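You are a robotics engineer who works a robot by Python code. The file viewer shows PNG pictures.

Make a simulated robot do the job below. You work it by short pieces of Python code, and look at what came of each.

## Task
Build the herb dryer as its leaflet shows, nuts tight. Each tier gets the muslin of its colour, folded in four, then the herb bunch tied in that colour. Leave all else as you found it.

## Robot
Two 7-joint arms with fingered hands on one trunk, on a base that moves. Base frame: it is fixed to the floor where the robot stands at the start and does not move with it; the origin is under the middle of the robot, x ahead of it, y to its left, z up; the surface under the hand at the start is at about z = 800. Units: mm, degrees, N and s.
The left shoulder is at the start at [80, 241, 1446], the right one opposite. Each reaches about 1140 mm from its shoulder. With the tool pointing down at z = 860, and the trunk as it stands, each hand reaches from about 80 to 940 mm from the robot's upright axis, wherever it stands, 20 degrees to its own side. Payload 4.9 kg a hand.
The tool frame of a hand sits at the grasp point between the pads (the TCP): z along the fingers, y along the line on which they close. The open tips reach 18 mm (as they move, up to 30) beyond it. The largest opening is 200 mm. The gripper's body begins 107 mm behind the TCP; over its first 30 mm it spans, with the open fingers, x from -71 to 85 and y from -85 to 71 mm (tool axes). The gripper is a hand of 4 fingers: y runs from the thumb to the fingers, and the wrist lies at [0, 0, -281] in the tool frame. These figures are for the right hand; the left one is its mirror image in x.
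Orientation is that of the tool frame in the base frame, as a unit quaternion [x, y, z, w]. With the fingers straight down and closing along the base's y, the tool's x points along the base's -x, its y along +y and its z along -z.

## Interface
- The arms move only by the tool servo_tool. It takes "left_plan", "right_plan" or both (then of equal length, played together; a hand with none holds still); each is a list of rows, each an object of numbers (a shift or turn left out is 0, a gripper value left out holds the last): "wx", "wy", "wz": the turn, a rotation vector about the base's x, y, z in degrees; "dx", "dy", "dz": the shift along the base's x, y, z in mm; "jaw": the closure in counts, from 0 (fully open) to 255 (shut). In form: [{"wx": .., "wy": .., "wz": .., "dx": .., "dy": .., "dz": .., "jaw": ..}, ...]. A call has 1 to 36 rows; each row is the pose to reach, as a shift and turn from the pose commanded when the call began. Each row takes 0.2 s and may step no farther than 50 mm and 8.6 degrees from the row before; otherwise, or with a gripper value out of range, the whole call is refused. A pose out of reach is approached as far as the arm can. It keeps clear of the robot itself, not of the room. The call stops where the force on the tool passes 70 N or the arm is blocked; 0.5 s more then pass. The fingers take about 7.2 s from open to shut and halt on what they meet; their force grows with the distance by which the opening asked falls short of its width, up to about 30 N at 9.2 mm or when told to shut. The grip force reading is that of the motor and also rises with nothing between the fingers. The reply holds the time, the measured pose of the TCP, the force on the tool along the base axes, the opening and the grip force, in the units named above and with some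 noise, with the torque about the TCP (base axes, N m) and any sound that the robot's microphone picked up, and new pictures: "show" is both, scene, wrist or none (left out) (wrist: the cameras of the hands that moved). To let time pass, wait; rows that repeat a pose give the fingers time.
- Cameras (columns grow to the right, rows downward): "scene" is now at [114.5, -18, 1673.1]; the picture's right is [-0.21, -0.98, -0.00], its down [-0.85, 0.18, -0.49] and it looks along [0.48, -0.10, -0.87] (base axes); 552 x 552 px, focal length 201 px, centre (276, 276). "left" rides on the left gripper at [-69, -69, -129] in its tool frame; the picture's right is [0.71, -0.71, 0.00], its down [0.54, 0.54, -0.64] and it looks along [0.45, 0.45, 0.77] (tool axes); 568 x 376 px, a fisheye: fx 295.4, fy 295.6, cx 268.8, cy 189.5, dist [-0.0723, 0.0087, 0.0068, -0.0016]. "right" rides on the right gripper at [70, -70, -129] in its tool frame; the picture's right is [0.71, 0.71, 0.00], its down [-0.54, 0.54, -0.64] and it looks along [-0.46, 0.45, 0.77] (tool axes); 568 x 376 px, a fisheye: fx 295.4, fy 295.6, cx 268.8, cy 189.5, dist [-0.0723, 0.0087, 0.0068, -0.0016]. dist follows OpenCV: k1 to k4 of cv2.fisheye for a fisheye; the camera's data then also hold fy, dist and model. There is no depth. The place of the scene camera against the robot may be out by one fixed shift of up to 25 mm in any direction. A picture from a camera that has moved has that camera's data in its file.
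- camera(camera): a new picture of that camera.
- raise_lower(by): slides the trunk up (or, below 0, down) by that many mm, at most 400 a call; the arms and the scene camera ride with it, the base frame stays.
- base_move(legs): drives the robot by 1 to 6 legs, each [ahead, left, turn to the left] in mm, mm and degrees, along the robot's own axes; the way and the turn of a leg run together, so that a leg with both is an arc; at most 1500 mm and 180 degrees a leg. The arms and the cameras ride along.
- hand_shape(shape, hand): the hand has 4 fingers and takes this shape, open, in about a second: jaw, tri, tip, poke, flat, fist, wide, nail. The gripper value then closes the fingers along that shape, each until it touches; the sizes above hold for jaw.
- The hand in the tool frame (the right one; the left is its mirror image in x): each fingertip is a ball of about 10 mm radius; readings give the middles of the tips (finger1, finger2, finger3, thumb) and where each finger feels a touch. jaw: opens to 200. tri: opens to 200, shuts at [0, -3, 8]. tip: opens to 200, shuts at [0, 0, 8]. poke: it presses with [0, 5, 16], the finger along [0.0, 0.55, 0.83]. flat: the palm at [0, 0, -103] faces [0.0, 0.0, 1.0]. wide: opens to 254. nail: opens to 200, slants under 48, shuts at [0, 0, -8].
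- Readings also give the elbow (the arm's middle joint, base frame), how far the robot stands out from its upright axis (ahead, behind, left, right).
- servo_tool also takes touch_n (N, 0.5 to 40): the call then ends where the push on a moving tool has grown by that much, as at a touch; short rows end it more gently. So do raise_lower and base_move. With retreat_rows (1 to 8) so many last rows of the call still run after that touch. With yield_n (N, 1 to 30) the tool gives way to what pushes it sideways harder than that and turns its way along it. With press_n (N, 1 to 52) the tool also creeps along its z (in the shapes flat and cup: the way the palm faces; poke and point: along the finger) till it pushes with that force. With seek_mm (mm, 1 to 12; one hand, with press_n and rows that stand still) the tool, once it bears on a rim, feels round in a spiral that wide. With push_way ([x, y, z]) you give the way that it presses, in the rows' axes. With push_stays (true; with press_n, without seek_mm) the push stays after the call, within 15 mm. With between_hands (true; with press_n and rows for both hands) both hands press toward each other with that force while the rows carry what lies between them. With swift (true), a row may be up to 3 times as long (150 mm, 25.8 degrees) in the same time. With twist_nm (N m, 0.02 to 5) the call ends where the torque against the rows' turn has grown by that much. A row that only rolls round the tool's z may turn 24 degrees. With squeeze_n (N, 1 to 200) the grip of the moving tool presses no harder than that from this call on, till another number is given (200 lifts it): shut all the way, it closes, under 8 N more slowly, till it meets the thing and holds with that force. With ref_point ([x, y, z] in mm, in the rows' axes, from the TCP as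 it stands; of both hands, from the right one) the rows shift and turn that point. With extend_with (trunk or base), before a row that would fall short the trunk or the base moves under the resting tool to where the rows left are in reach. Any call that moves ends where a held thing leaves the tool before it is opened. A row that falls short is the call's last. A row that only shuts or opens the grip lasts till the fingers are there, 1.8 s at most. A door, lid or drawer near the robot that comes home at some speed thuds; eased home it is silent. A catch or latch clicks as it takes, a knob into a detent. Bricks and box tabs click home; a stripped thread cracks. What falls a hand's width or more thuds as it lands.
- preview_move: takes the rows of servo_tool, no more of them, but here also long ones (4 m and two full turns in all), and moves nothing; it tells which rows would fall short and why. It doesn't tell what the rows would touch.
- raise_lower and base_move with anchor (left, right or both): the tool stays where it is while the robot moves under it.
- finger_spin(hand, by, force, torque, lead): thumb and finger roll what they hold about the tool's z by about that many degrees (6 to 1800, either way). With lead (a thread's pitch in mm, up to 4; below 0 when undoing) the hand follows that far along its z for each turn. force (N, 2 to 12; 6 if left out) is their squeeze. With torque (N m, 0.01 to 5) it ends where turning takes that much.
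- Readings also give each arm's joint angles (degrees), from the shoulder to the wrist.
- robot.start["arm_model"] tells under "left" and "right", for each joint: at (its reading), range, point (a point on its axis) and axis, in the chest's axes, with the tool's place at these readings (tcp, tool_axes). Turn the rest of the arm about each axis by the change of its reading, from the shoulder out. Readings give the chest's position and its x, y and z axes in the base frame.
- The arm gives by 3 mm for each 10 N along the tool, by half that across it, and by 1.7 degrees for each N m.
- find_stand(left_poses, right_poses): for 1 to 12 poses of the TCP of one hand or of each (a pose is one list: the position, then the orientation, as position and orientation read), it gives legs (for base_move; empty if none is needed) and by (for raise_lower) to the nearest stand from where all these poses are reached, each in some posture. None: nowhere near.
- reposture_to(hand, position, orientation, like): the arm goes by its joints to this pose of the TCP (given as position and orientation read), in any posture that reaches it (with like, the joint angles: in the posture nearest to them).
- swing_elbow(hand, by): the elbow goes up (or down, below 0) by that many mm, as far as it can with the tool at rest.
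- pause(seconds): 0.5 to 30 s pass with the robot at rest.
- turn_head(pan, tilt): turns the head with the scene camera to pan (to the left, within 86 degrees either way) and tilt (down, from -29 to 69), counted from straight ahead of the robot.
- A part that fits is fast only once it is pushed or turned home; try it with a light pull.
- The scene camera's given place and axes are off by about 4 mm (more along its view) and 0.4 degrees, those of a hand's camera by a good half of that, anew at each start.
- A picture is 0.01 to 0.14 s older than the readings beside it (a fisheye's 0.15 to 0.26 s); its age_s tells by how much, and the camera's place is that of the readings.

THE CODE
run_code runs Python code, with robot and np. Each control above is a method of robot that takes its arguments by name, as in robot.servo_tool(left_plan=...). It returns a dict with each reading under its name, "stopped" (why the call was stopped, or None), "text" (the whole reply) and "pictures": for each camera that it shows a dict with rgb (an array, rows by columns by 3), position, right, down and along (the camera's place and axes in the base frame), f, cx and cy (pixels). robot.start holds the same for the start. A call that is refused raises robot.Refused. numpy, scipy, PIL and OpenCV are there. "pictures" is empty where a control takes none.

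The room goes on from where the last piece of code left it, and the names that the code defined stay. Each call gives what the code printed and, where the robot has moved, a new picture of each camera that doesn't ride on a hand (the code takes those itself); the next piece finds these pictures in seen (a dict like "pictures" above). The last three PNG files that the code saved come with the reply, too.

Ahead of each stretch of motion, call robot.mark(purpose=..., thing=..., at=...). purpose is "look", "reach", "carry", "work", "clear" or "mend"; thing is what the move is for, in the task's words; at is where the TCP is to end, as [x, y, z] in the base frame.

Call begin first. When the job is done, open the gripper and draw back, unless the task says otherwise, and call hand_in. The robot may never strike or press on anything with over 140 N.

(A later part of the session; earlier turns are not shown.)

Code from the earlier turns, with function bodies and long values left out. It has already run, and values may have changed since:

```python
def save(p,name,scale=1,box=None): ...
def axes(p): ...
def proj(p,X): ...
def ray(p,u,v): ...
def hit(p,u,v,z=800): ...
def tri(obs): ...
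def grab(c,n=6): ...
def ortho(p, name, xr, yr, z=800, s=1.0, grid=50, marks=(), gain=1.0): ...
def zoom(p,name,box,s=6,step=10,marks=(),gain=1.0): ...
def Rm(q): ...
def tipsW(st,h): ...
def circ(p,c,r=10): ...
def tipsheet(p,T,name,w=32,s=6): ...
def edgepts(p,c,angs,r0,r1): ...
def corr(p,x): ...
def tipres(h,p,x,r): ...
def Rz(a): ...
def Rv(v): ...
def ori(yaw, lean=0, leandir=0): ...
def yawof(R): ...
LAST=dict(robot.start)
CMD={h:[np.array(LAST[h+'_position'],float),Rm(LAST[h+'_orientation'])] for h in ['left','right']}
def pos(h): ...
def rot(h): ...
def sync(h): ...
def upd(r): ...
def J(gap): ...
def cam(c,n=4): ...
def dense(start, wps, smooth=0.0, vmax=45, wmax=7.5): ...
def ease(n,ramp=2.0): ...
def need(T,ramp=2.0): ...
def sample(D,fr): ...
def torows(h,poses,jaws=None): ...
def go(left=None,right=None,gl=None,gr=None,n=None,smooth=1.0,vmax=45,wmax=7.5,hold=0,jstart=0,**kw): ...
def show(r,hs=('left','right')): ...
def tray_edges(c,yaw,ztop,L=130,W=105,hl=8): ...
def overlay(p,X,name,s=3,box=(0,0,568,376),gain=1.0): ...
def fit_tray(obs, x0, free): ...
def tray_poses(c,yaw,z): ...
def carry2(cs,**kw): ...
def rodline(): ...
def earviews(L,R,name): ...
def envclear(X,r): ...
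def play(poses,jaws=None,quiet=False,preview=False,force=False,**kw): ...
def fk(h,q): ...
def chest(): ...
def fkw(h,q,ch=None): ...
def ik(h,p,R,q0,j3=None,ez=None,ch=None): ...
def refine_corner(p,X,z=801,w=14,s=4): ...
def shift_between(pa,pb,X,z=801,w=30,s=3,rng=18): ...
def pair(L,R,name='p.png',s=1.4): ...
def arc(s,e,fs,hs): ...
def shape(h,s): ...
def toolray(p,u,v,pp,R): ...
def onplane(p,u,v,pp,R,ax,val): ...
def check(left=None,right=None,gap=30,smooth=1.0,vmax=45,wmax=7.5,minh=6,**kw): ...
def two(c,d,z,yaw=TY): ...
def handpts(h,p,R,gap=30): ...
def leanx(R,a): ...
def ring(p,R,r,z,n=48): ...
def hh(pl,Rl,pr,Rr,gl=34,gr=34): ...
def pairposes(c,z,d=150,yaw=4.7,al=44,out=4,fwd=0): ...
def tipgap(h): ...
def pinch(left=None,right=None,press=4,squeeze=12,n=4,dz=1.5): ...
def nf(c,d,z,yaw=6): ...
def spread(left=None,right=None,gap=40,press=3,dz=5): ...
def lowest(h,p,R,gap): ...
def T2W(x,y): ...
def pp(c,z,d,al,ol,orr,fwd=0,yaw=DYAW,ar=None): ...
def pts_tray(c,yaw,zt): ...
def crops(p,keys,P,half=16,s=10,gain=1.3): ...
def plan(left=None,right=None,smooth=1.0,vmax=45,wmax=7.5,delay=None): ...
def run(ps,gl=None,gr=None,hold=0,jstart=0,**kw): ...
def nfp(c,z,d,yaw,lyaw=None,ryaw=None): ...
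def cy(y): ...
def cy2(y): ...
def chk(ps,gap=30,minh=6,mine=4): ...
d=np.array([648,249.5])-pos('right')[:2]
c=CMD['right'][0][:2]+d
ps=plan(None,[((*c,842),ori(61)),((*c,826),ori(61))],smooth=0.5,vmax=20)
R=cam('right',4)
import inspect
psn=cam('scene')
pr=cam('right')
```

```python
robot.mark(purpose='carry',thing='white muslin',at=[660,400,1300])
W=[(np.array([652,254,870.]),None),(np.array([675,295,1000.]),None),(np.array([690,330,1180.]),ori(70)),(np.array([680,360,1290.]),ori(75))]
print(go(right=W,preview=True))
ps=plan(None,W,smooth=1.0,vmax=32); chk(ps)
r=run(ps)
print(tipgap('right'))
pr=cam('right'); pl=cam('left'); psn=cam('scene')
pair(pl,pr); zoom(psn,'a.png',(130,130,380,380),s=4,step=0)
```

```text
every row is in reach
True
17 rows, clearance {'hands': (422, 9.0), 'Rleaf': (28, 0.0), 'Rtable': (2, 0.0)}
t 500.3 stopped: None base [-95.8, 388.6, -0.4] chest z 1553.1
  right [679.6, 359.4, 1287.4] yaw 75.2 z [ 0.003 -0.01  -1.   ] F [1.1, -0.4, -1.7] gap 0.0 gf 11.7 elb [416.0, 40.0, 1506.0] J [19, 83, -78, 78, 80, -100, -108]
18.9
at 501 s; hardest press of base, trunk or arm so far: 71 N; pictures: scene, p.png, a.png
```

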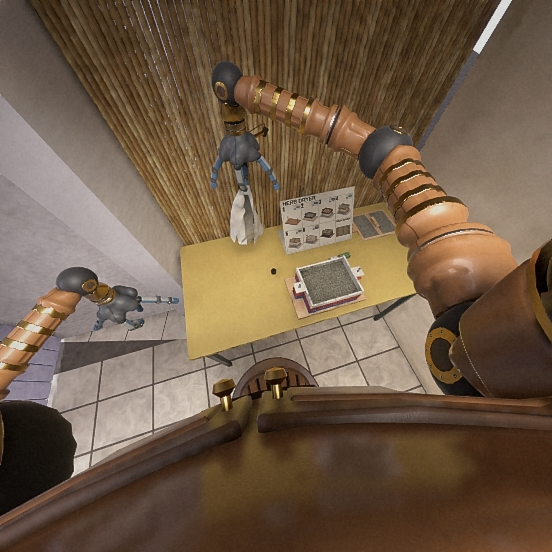

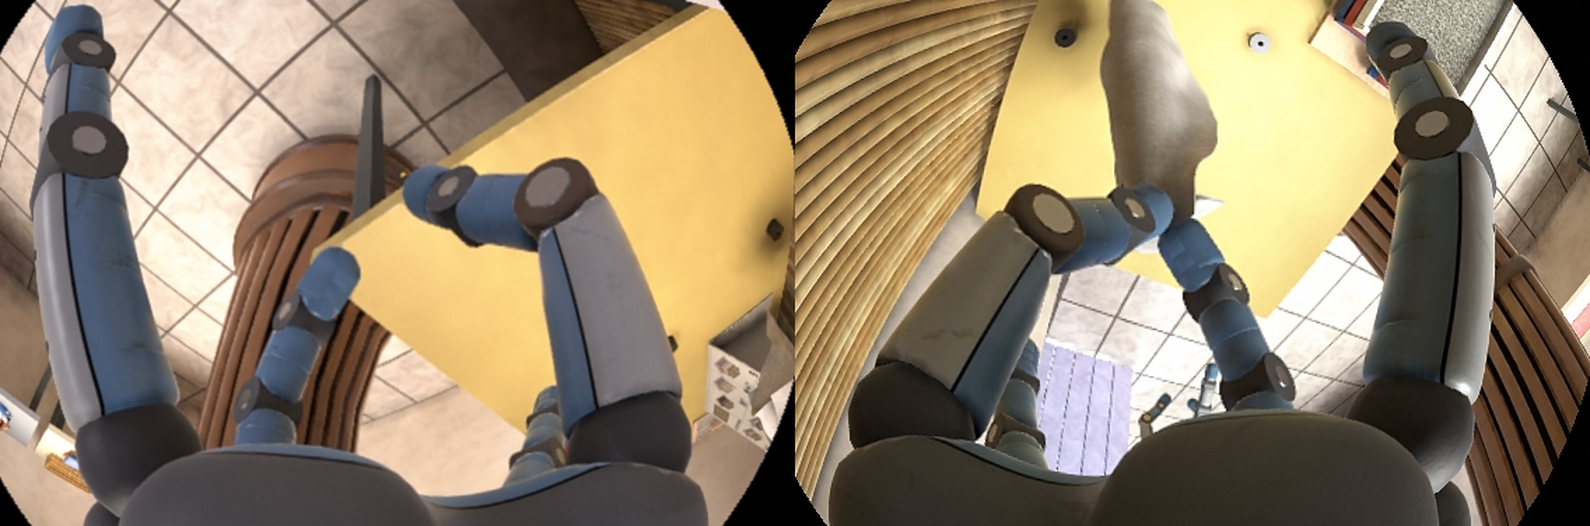

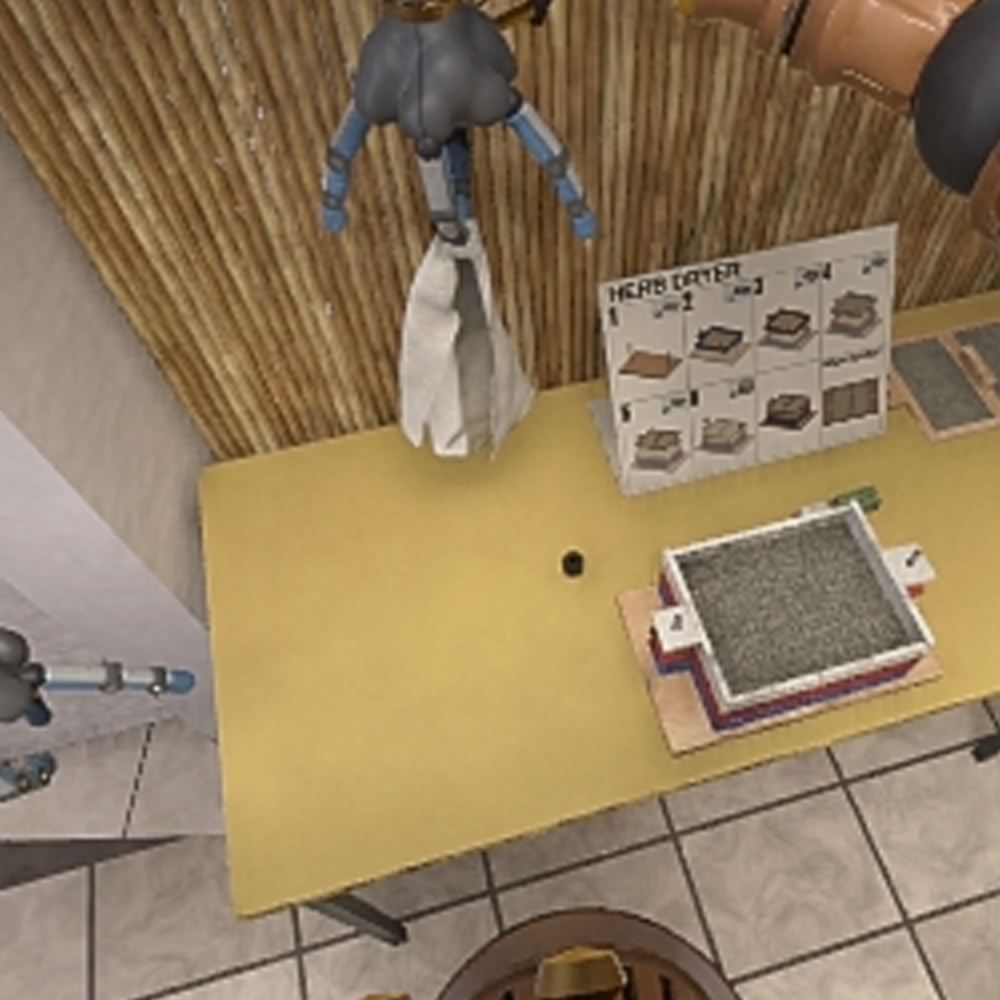

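```python
def hitplane(p,u,v,n,p0):
    d=ray(p,u,v); o=np.array(p['position']); n=np.array(n,float); t=(np.array(p0)-o)@n/(d@n); return o+t*d
for (a,b) in [(455,457),(420,447),(492,458),(533,398),(400,400),(455,240)]:
    print((a,b),hitplane(psn,130+a/4,130+b/4,[1,0,0],[680,0,0]).round())
psn=cam('scene',12); zoom(psn,'a.png',(215,175,280,260),s=12,step=10)
zoom(cam('right',6),'b.png',(180,0,380,230),s=4,step=20)
```

```text
(455, 457) [680. 407. 946.]
(420, 447) [680. 447. 977.]
(492, 458) [680. 360. 932.]
(533, 398) [ 680.  300. 1032.]
(400, 400) [ 680.  455. 1064.]
(455, 240) [ 680.  363. 1264.]
at 504 s; hardest press of base, trunk or arm so far: 71 N; pictures: a.png, b.png
```

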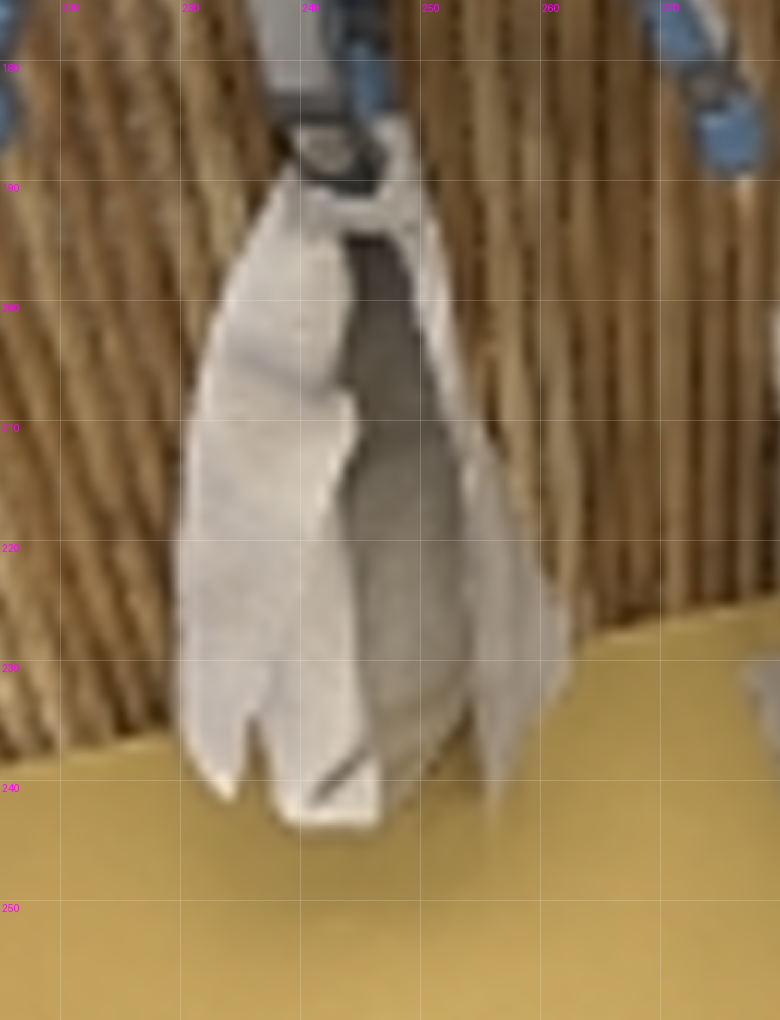

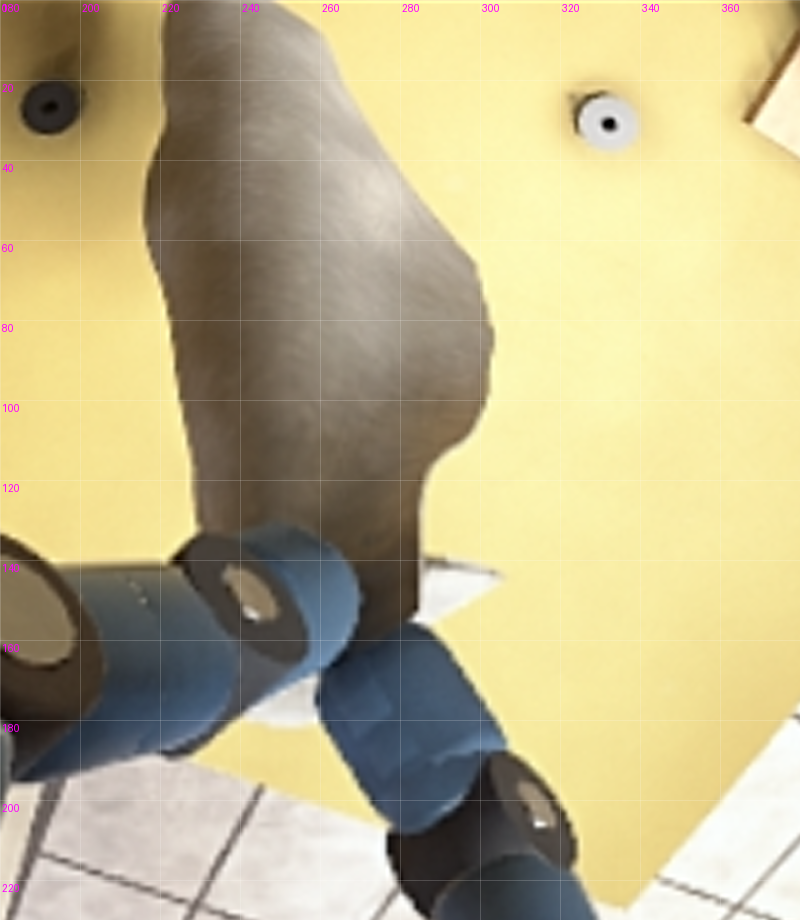

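```python
robot.mark(purpose='carry',thing='white muslin',at=[570,660,1290])
W=[(np.array([640,520,1295.]),ori(79)),(np.array([575,650,1290.]),ori(82))]
print(go(right=W,preview=True))
ps=plan(None,W,smooth=1.0,vmax=32); chk(ps)
r=run(ps)
print(tipgap('right'))
pr=cam('right'); pl=cam('left'); psn=cam('scene')
pair(pl,pr); zoom(psn,'a.png',(100,130,350,380),s=4,step=0)
```

```text
every row is in reach
True
12 rows, clearance {'hands': (170, 12.0)}
t 506.7 stopped: None base [-95.8, 388.6, -0.4] chest z 1554.2
  right [574.7, 649.1, 1286.6] yaw 82.0 z [-0.    -0.003 -1.   ] F [-0.3, 0.0, -0.8] gap 0.0 gf 12.0 elb [416.0, 263.0, 1519.0] J [-10, 84, -78, 66, 80, -98, -98]
18.9
at 507 s; hardest press of base, trunk or arm so far: 71 N; pictures: scene, p.png, a.png
```

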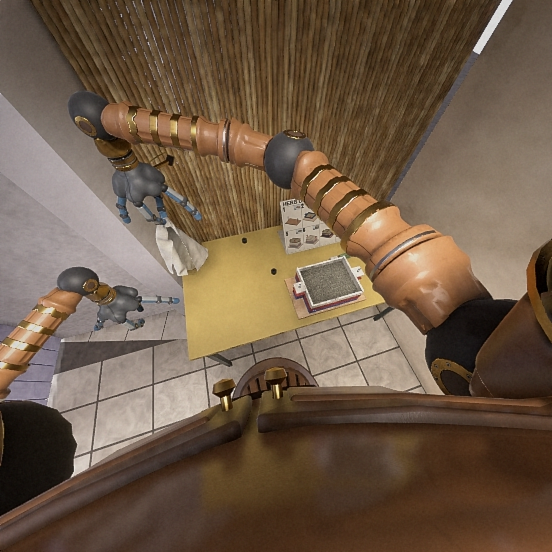

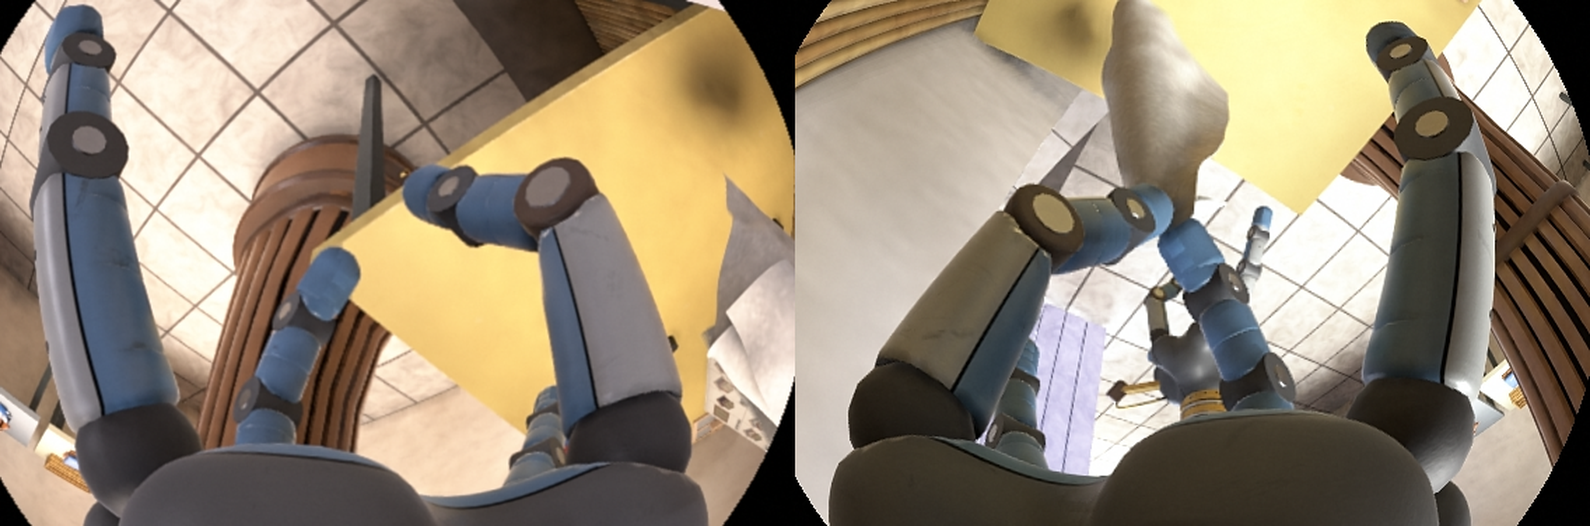

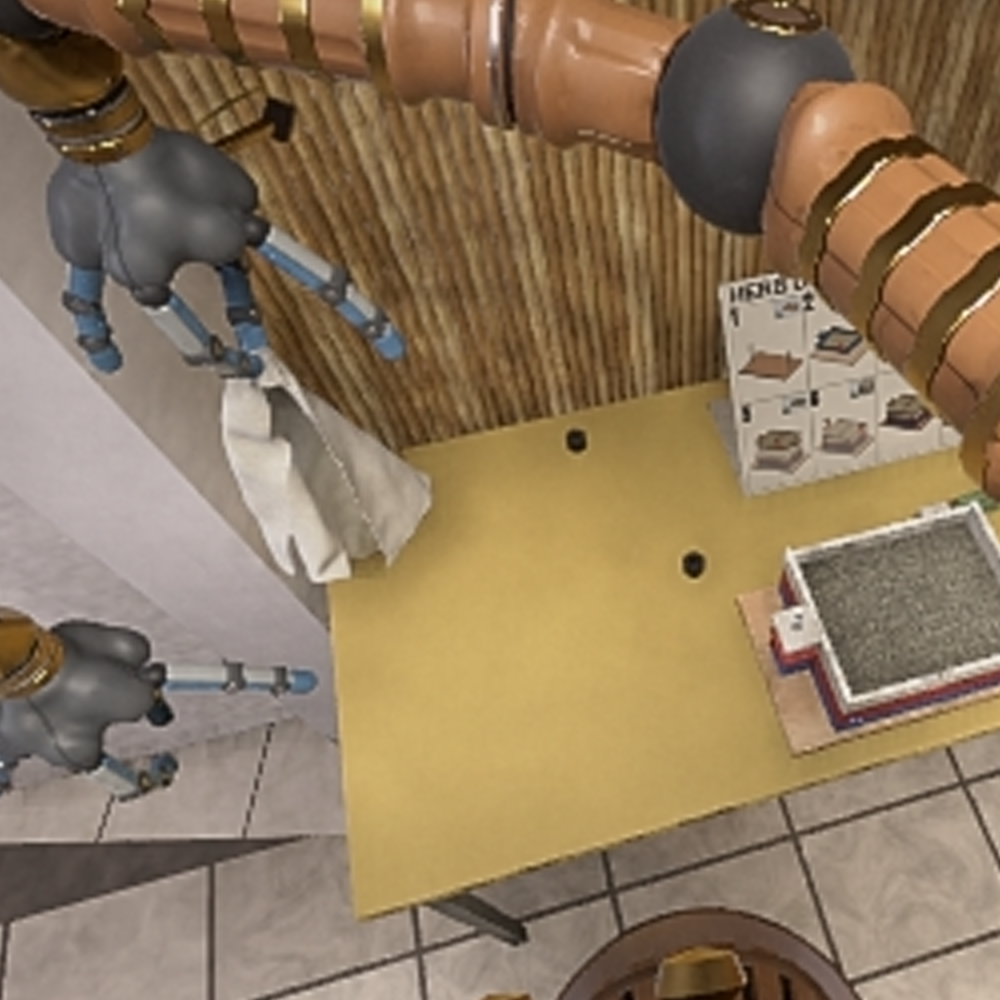

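```python
psn2=cam('scene',12); pl=cam('left',8)
zoom(psn2,'a.png',(145,205,220,290),s=12,step=10)
zoom(pl,'b.png',(440,60,568,330),s=4,step=20)
def rayline(p,u,v): return np.array(p['position'],float),ray(p,u,v)
def tril(L):
    A=np.zeros((3,3)); b=np.zeros(3)
    for o,d in L: M=np.eye(3)-np.outer(d,d); A+=M; b+=M@o
    x=np.linalg.solve(A,b); return x,[round(float(np.linalg.norm(np.cross(x-o,d))),1) for o,d in L]
p1=np.array([679.6,359.4,1287.4]); p2=pos('right'); Rr=Rz(82-75.2)
def moved(l): return p2+Rr@(l[0]-p1),Rr@l[1]
for n,a,b in [('A',(256,243),(197,271.25)),('B',(234,241.5),(173.5,273.75)),('C',(246,243.5),(187.5,274)),('C2',(239,243.5),(178,275.5)),('D',(262.5,229),(207.5,252))]:
    x,e=tril([moved(rayline(psn,*a)),rayline(psn2,*b)]); print(n,x.round(),(x-p2).round(),np.linalg.norm(x-p2).round(),e,'left px',proj(pl,x).round())
```

```text
A [534. 632. 993.] [ -41.  -17. -293.] 297.0 [0.1, 0.1] left px [510. 233.]
B [546. 737. 995.] [ -29.   87. -291.] 305.0 [4.4, 4.4] left px [524. 164.]
C [540. 680. 981.] [ -34.   31. -305.] 309.0 [3.8, 3.8] left px [511. 197.]
C2 [ 524.  711. 1006.] [ -51.   62. -280.] 291.0 [3.2, 3.2] left px [513. 203.]
D [678. 596. 933.] [ 103.  -53. -353.] 372.0 [1.3, 1.3] left px [556. 167.]
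at 510 s; hardest press of base, trunk or arm so far: 71 N; pictures: a.png, b.png
```

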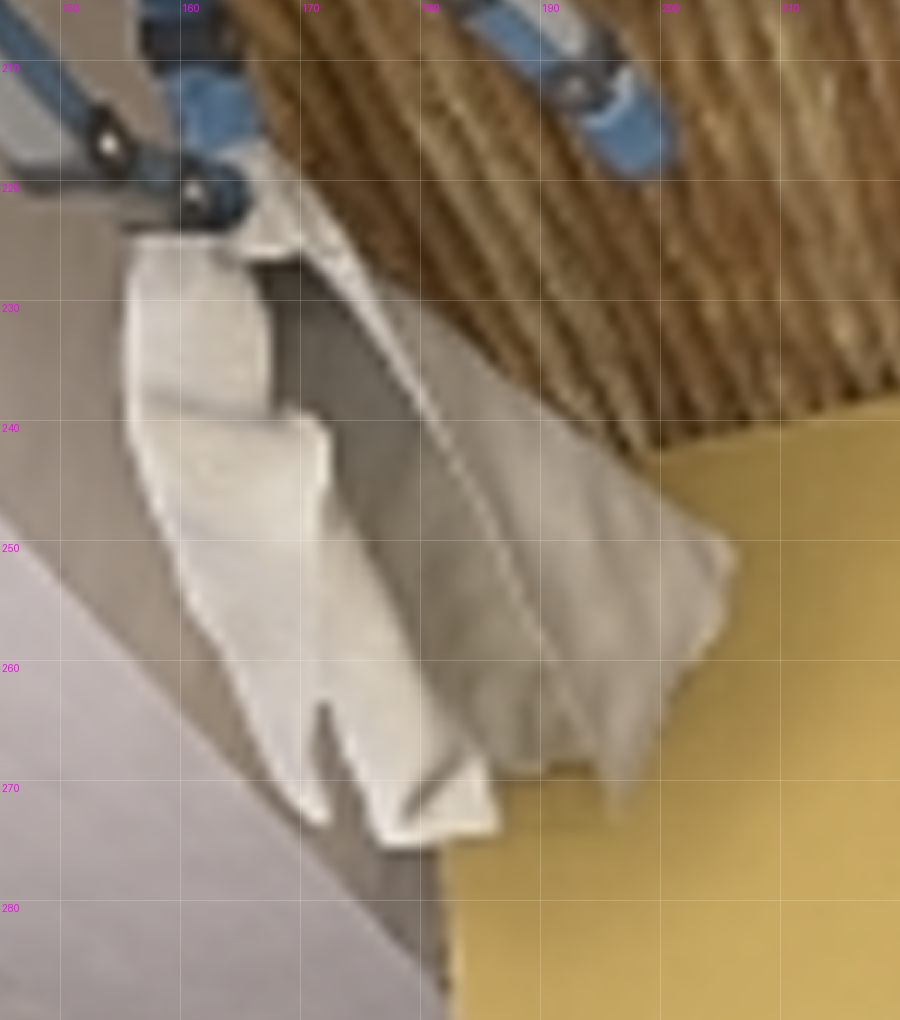

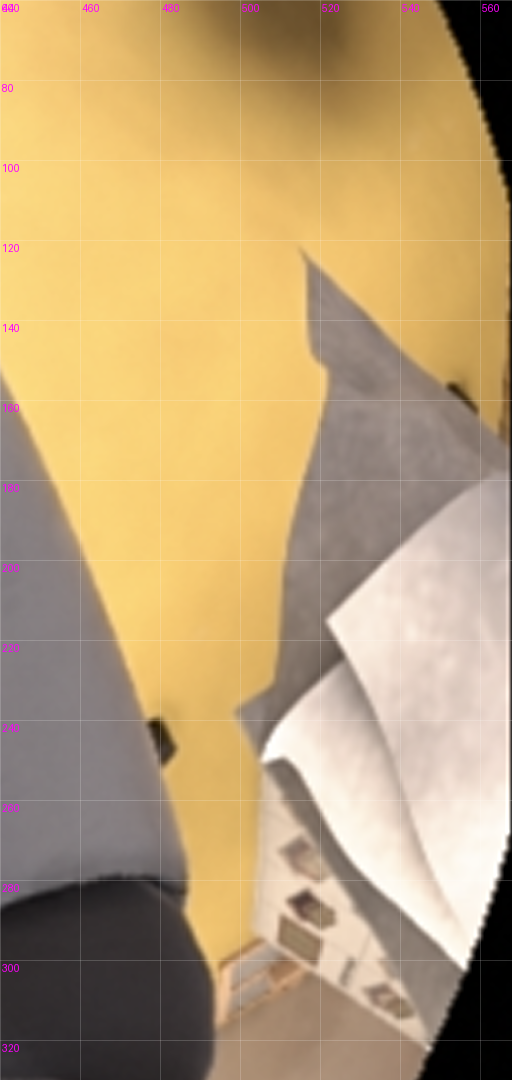

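```python
S={'A':(196.7,273),'B':(172,273.7),'C':(186.4,274.2),'C2':(177,275.3),'D':(206,251),'notch':(171.8,263.5)}
Lp={'P1':(515,122),'P2':(498.5,238),'P3':(521.5,215),'P4':(505,250),'P5':(508,231),'P6':(518,149)}
for a in S:
    for b in Lp:
        x,e=tril([rayline(psn2,*S[a]),rayline(pl,*Lp[b])])
        if e[0]<12: print(a,b,x.round(),(x-p2).round(),np.linalg.norm(x-p2+[0,0,8]).round(),e)
print(pl['position'],psn2['position'])
```

```text
A P1 [614. 673. 881.] [  39.   24. -406.] 401.0 [11.9, 11.9]
A P2 [521. 633. 993.] [ -54.  -16. -294.] 291.0 [3.7, 3.7]
A P3 [547. 641. 980.] [ -28.   -8. -307.] 300.0 [11.0, 11.0]
A P4 [ 518.  630. 1006.] [ -57.  -19. -280.] 279.0 [1.2, 1.2]
A P5 [530. 635. 989.] [ -45.  -14. -297.] 293.0 [2.2, 2.2]
A P6 [591. 662. 913.] [  17.   13. -374.] 367.0 [11.1, 11.1]
B P1 [562. 754. 965.] [ -12.  105. -322.] 331.0 [1.1, 1.1]
B P2 [ 500.  718. 1038.] [ -75.   69. -249.] 261.0 [11.0, 11.0]
B P3 [ 519.  724. 1029.] [ -56.   75. -257.] 267.0 [0.7, 0.7]
B P4 [ 498.  714. 1047.] [ -76.   65. -240.] 253.0 [7.4, 7.4]
B P5 [ 507.  720. 1036.] [ -68.   71. -251.] 262.0 [6.8, 6.8]
B P6 [548. 744. 985.] [ -27.   95. -302.] 310.0 [1.3, 1.3]
C P1 [588. 710. 918.] [  14.   60. -369.] 366.0 [8.3, 8.3]
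C P2 [ 510.  670. 1011.] [ -65.   21. -275.] 276.0 [5.0, 5.0]
C P3 [ 533.  678. 1001.] [ -42.   29. -286.] 282.0 [7.8, 7.8]
C P4 [ 508.  667. 1023.] [ -67.   18. -264.] 265.0 [0.6, 0.6]
C P5 [ 518.  673. 1009.] [ -57.   24. -278.] 277.0 [0.2, 0.2]
C P6 [570. 699. 944.] [  -5.   50. -343.] 338.0 [7.7, 7.7]
C2 P1 [567. 740. 948.] [  -7.   91. -338.] 343.0 [5.3, 5.3]
C2 P2 [ 501.  703. 1028.] [ -74.   54. -259.] 267.0 [6.0, 6.0]
C2 P3 [ 520.  710. 1019.] [ -54.   61. -268.] 273.0 [5.2, 5.2]
C2 P4 [ 499.  699. 1038.] [ -76.   50. -249.] 258.0 [2.2, 2.2]
C2 P5 [ 508.  705. 1025.] [ -67.   56. -261.] 268.0 [1.5, 1.5]
C2 P6 [552. 730. 970.] [ -23.   81. -316.] 319.0 [4.8, 4.8]
[ 422.90079708  932.40493495 1135.3714912 ] [  11.82104194  384.61081554 1770.41324062]
at 510 s; hardest press of base, trunk or arm so far: 71 N; pictures: none, as the robot has not moved
```

```python
import linecache
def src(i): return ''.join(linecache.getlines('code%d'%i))
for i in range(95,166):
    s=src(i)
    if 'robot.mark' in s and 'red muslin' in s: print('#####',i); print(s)
```

```text
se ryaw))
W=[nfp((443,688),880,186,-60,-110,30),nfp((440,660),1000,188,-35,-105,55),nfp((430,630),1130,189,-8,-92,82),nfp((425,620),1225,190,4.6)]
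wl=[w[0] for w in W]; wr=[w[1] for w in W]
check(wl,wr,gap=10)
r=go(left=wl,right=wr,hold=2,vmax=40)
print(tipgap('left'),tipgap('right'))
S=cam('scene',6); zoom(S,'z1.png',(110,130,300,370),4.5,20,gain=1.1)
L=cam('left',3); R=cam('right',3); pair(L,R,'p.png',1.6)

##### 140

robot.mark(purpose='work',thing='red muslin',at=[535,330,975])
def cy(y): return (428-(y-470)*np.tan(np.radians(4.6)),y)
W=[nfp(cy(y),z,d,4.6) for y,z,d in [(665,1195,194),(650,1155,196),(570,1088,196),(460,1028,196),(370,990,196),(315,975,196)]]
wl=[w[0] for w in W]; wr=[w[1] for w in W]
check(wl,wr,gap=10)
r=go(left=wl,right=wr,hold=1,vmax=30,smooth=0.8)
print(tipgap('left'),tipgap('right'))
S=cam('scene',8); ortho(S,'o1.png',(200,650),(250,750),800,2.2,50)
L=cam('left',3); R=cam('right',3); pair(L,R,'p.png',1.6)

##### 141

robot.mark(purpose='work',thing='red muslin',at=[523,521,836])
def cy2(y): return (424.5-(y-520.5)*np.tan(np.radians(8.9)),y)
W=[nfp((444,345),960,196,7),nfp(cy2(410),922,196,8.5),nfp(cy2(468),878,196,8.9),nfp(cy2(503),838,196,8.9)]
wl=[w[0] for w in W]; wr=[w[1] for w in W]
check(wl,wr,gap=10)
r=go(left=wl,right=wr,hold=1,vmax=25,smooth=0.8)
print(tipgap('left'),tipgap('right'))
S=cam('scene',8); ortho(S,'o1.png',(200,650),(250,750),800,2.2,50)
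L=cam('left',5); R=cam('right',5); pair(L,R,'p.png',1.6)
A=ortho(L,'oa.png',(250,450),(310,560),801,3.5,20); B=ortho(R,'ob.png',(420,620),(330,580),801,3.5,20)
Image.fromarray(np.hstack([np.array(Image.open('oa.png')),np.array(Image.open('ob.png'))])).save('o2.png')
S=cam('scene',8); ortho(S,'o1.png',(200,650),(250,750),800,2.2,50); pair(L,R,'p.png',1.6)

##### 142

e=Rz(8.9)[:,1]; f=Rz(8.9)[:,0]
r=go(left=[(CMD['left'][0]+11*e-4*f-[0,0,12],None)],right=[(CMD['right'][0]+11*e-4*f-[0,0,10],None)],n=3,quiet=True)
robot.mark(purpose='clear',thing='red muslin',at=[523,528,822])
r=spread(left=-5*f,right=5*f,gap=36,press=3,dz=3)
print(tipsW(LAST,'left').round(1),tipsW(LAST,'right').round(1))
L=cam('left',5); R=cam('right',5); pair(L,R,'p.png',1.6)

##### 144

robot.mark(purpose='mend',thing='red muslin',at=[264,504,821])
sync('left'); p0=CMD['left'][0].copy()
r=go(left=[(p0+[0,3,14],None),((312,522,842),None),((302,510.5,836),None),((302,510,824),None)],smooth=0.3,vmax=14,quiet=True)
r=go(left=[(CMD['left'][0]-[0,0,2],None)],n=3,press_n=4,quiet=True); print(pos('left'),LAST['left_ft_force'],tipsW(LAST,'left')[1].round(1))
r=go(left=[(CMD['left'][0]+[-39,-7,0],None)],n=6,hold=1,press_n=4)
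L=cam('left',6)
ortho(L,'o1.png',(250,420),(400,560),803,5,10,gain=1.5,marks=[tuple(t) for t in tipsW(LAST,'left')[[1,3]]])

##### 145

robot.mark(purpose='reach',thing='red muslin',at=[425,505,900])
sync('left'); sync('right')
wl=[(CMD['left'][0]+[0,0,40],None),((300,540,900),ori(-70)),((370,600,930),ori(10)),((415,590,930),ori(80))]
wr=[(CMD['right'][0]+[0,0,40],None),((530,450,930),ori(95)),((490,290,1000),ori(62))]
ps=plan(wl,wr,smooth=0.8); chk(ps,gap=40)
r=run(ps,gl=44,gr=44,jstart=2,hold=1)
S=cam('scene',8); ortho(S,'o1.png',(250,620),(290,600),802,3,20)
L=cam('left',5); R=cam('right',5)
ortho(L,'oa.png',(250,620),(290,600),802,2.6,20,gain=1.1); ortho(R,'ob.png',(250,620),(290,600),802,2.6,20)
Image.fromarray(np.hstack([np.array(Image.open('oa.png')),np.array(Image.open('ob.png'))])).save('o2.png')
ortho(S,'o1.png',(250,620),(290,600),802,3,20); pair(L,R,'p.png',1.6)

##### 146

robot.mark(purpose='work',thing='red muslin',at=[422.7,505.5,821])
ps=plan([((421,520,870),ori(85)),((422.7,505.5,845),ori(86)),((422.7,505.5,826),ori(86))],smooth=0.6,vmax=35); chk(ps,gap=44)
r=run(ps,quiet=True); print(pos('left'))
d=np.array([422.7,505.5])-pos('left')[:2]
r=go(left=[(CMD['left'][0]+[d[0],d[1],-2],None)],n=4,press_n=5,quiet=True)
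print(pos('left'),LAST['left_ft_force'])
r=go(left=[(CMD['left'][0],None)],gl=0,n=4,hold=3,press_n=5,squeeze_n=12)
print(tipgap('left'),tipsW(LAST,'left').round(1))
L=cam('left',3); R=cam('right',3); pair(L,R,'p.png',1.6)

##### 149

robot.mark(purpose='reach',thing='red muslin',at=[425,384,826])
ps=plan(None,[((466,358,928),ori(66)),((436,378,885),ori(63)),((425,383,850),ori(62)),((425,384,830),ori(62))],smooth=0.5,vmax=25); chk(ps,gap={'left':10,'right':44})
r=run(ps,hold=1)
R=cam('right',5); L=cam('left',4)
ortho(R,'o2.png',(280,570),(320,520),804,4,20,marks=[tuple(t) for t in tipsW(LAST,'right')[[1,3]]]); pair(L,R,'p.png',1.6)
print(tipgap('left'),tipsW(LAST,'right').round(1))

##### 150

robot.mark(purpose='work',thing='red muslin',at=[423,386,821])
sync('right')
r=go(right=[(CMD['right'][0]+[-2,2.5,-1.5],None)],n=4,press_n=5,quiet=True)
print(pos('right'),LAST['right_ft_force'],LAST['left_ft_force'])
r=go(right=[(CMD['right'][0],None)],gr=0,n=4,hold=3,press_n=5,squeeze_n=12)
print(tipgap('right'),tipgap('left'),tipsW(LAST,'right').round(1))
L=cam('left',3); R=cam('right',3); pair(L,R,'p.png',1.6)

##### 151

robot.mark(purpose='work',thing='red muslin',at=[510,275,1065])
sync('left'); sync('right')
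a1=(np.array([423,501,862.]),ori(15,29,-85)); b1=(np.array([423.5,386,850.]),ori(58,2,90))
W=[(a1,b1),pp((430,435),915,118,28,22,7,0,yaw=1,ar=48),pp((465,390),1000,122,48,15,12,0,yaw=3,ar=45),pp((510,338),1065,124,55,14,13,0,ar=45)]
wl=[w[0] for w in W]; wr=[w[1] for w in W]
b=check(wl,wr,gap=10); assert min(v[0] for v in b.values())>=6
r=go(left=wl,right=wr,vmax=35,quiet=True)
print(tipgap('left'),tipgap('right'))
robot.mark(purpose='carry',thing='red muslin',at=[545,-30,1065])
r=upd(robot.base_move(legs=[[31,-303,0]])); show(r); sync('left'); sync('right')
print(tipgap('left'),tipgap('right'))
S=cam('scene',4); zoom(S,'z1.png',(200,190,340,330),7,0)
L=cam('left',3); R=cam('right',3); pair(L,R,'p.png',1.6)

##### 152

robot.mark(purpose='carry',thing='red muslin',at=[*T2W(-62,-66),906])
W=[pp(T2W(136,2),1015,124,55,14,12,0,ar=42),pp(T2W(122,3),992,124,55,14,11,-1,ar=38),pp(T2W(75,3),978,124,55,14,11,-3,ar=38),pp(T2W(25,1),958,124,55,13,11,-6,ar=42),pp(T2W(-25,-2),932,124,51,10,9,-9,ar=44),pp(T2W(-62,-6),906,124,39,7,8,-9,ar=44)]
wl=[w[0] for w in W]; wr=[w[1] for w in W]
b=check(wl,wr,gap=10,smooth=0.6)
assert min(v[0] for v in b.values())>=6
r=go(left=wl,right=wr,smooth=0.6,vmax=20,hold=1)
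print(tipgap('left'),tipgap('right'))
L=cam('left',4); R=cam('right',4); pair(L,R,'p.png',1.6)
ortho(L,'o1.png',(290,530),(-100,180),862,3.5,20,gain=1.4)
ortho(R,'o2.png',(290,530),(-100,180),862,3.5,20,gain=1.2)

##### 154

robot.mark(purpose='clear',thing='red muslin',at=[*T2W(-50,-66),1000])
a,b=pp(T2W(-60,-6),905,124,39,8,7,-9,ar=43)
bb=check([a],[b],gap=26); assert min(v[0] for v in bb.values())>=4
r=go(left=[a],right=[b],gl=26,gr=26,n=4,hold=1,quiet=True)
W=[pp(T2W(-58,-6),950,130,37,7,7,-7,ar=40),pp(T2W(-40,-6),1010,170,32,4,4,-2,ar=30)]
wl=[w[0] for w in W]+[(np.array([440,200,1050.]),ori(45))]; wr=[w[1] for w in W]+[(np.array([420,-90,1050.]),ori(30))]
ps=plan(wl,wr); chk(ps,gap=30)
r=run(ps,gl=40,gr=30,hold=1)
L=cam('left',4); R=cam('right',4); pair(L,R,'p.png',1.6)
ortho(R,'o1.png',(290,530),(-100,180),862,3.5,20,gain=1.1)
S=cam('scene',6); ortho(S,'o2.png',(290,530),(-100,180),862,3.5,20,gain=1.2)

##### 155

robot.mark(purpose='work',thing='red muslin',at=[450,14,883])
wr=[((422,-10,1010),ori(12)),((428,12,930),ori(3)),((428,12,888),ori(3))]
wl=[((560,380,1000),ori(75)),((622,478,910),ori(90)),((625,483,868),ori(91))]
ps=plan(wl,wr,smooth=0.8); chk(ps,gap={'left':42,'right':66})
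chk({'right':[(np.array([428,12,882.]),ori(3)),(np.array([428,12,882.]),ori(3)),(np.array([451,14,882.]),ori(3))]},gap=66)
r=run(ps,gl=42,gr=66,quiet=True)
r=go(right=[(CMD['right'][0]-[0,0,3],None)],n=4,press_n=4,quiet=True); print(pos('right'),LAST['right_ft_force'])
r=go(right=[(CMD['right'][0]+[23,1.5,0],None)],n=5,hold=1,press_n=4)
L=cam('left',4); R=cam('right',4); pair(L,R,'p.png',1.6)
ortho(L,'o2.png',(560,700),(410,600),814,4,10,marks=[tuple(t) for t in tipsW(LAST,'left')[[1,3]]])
at 510 s; hardest press of base, trunk or arm so far: 71 N; pictures: none, as the robot has not moved
```

```python
for d in (200,210,220):
    print(d,[(ry,ly,round(hh(np.array([330+d,500,900.]),ori(ly),np.array([330,500,900.]),ori(ry),10,10))) for ry in (0,10,20,-10) for ly in (90,)])
robot.mark(purpose='work',thing='white muslin',at=[298,590,850])
wr=[((655,585,1270),ori(62)),((688,548,1190),ori(50)),((612,556,1085),ori(48)),((465,572,950),ori(48)),((298,590,850),ori(48))]
wr=[(np.array(p,float),R) for p,R in wr]
ps=plan(None,wr,smooth=0.8,vmax=36); chk(ps,gap={'left':35,'right':10})
r=run(ps,hold=1)
print(tipgap('right'))
S=cam('scene',8); ortho(S,'o1.png',(220,860),(300,800),802,1.8,50)
L=cam('left',4); R=cam('right',4); pair(L,R,'p.png',1.6)
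ortho(L,'o2.png',(300,760),(400,800),803,2.2,50)
```

```text
200 [(0, 90, 20), (10, 90, 26), (20, 90, 38), (-10, 90, 26)]
210 [(0, 90, 30), (10, 90, 34), (20, 90, 46), (-10, 90, 34)]
220 [(0, 90, 39), (10, 90, 44), (20, 90, 54), (-10, 90, 44)]
22 rows, clearance {'hands': (45, 18.3), 'Rtable': (31, 22.0)}
t 515.2 stopped: None base [-95.8, 388.6, -0.4] chest z 1553.2
  right [297.8, 589.4, 848.2] yaw 47.9 z [ 0.001 -0.006 -1.   ] F [1.7, -0.1, -1.1] gap 0.0 gf 11.7 elb [307.0, 190.0, 1245.0] J [0, 48, -103, 86, 47, -78, -42]
18.9
at 515 s; hardest press of base, trunk or arm so far: 71 N; pictures: scene, o1.png, p.png, o2.png
```

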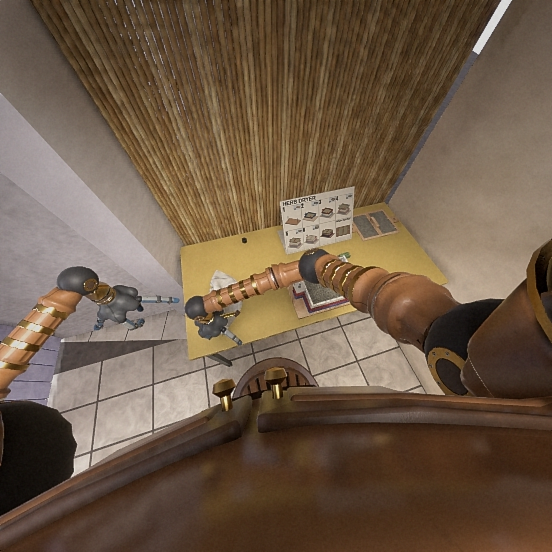

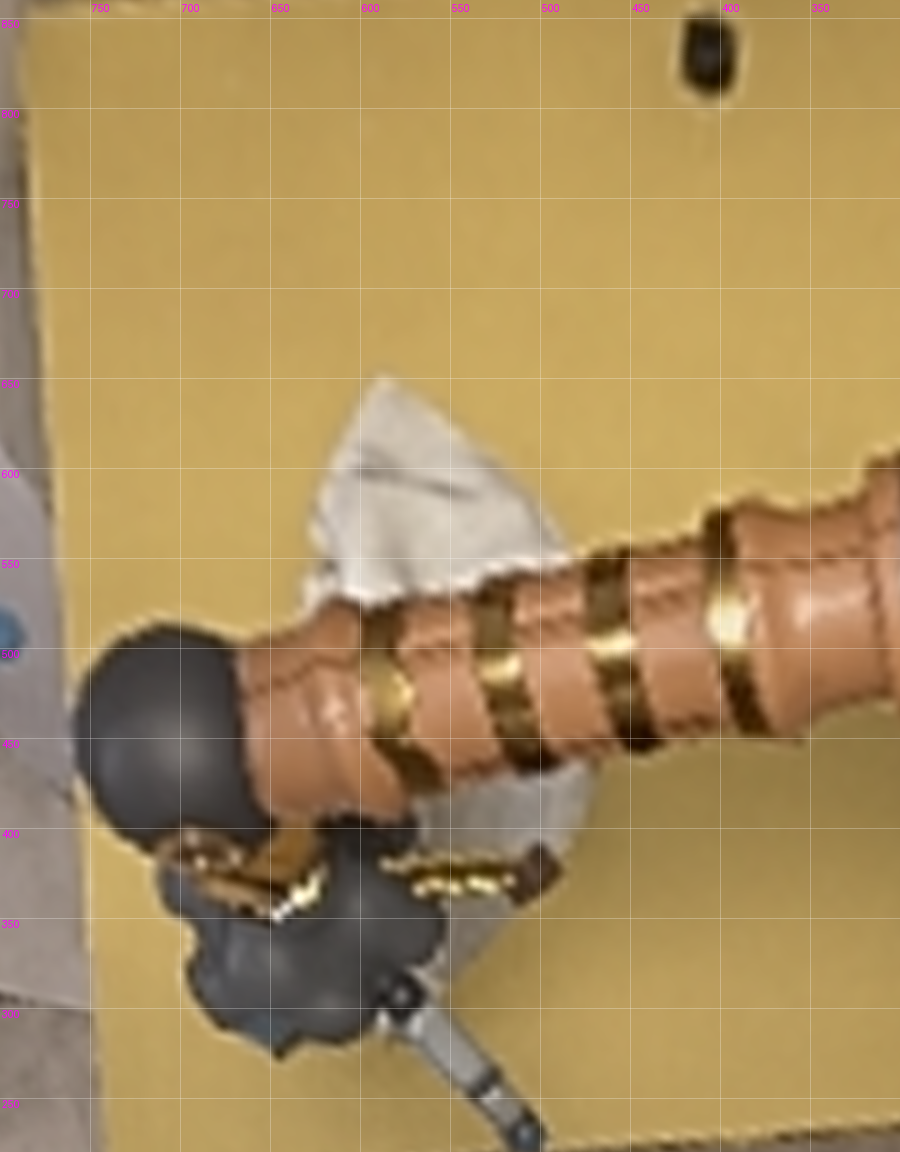

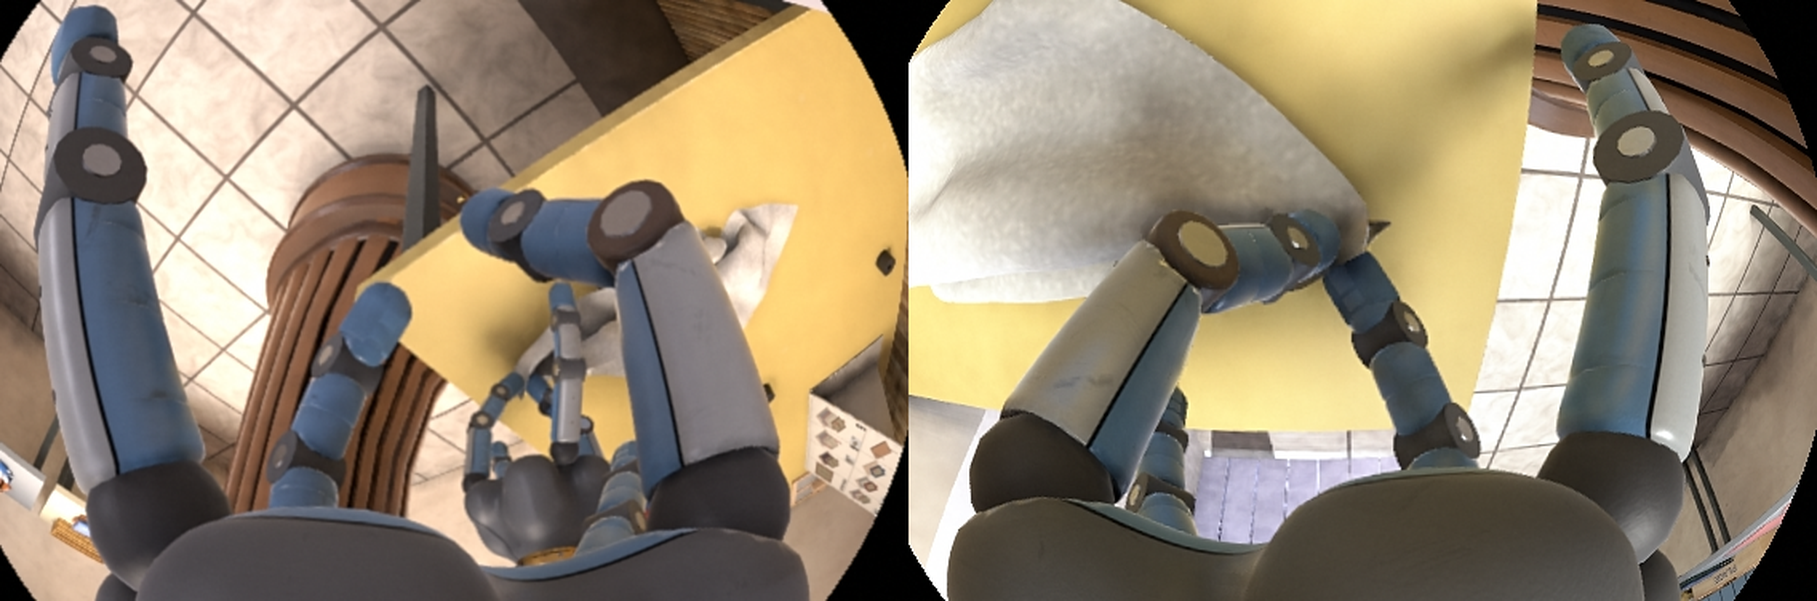

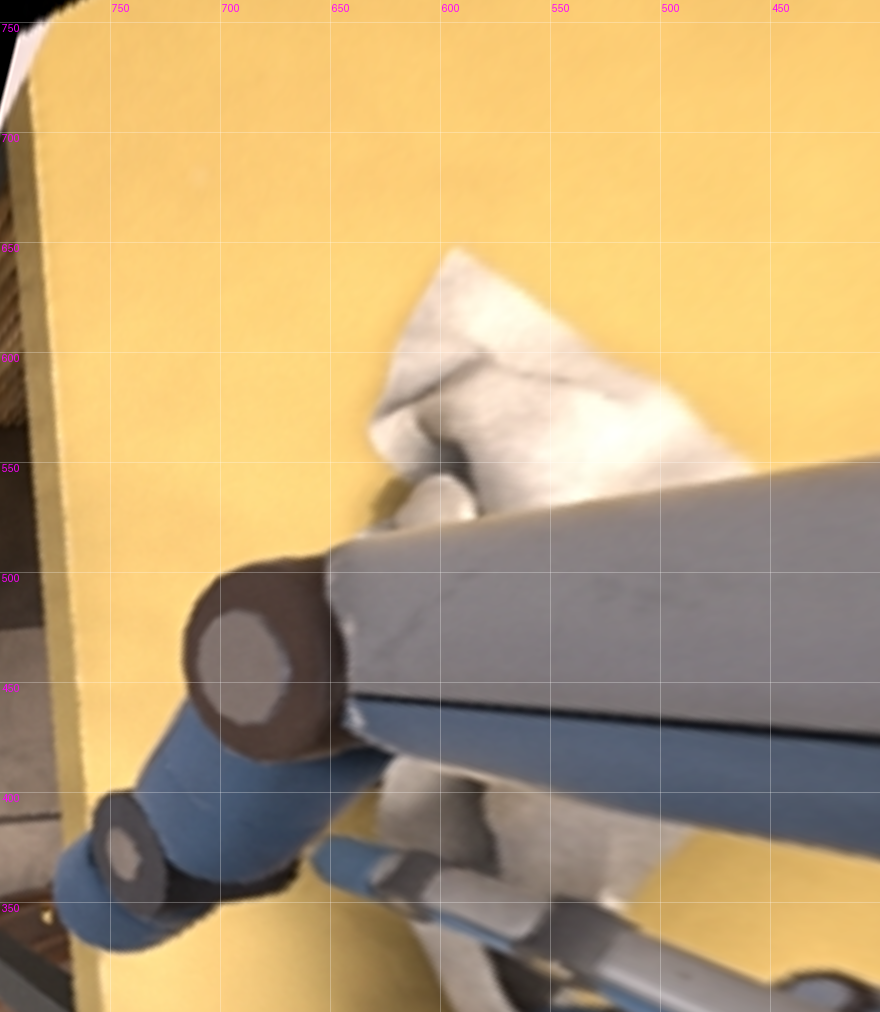

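```python
robot.mark(purpose='reach',thing='white muslin',at=[500,650,905])
ps=plan([(np.array([460,770,985.]),ori(102)),(np.array([500,660,915.]),ori(102))],None,smooth=0.8); chk(ps,gap={'left':34,'right':10})
r=run(ps,gl=34,hold=1)
L=cam('left',6); R=cam('right',4); pair(L,R,'p.png',1.6)
ortho(L,'o2.png',(340,640),(480,720),803,3.5,20,marks=[tuple(t) for t in tipsW(LAST,'left')[[1,3]]])
save(L,'l.png',2)
```

```text
8 rows, clearance {'hands': (72, 6.7)}
t 517.2 stopped: None base [-95.8, 388.6, -0.4] chest z 1553.5
  left [499.1, 661.5, 914.6] yaw 102.2 z [-0.003  0.005 -1.   ] F [0.0, 1.9, -0.3] gap 34.1 gf 0.1 elb [166.0, 907.0, 1248.0] J [64, 48, -102, 99, -134, 87, 54]
at 517 s; hardest press of base, trunk or arm so far: 71 N; pictures: scene, p.png, o2.png, l.png
```

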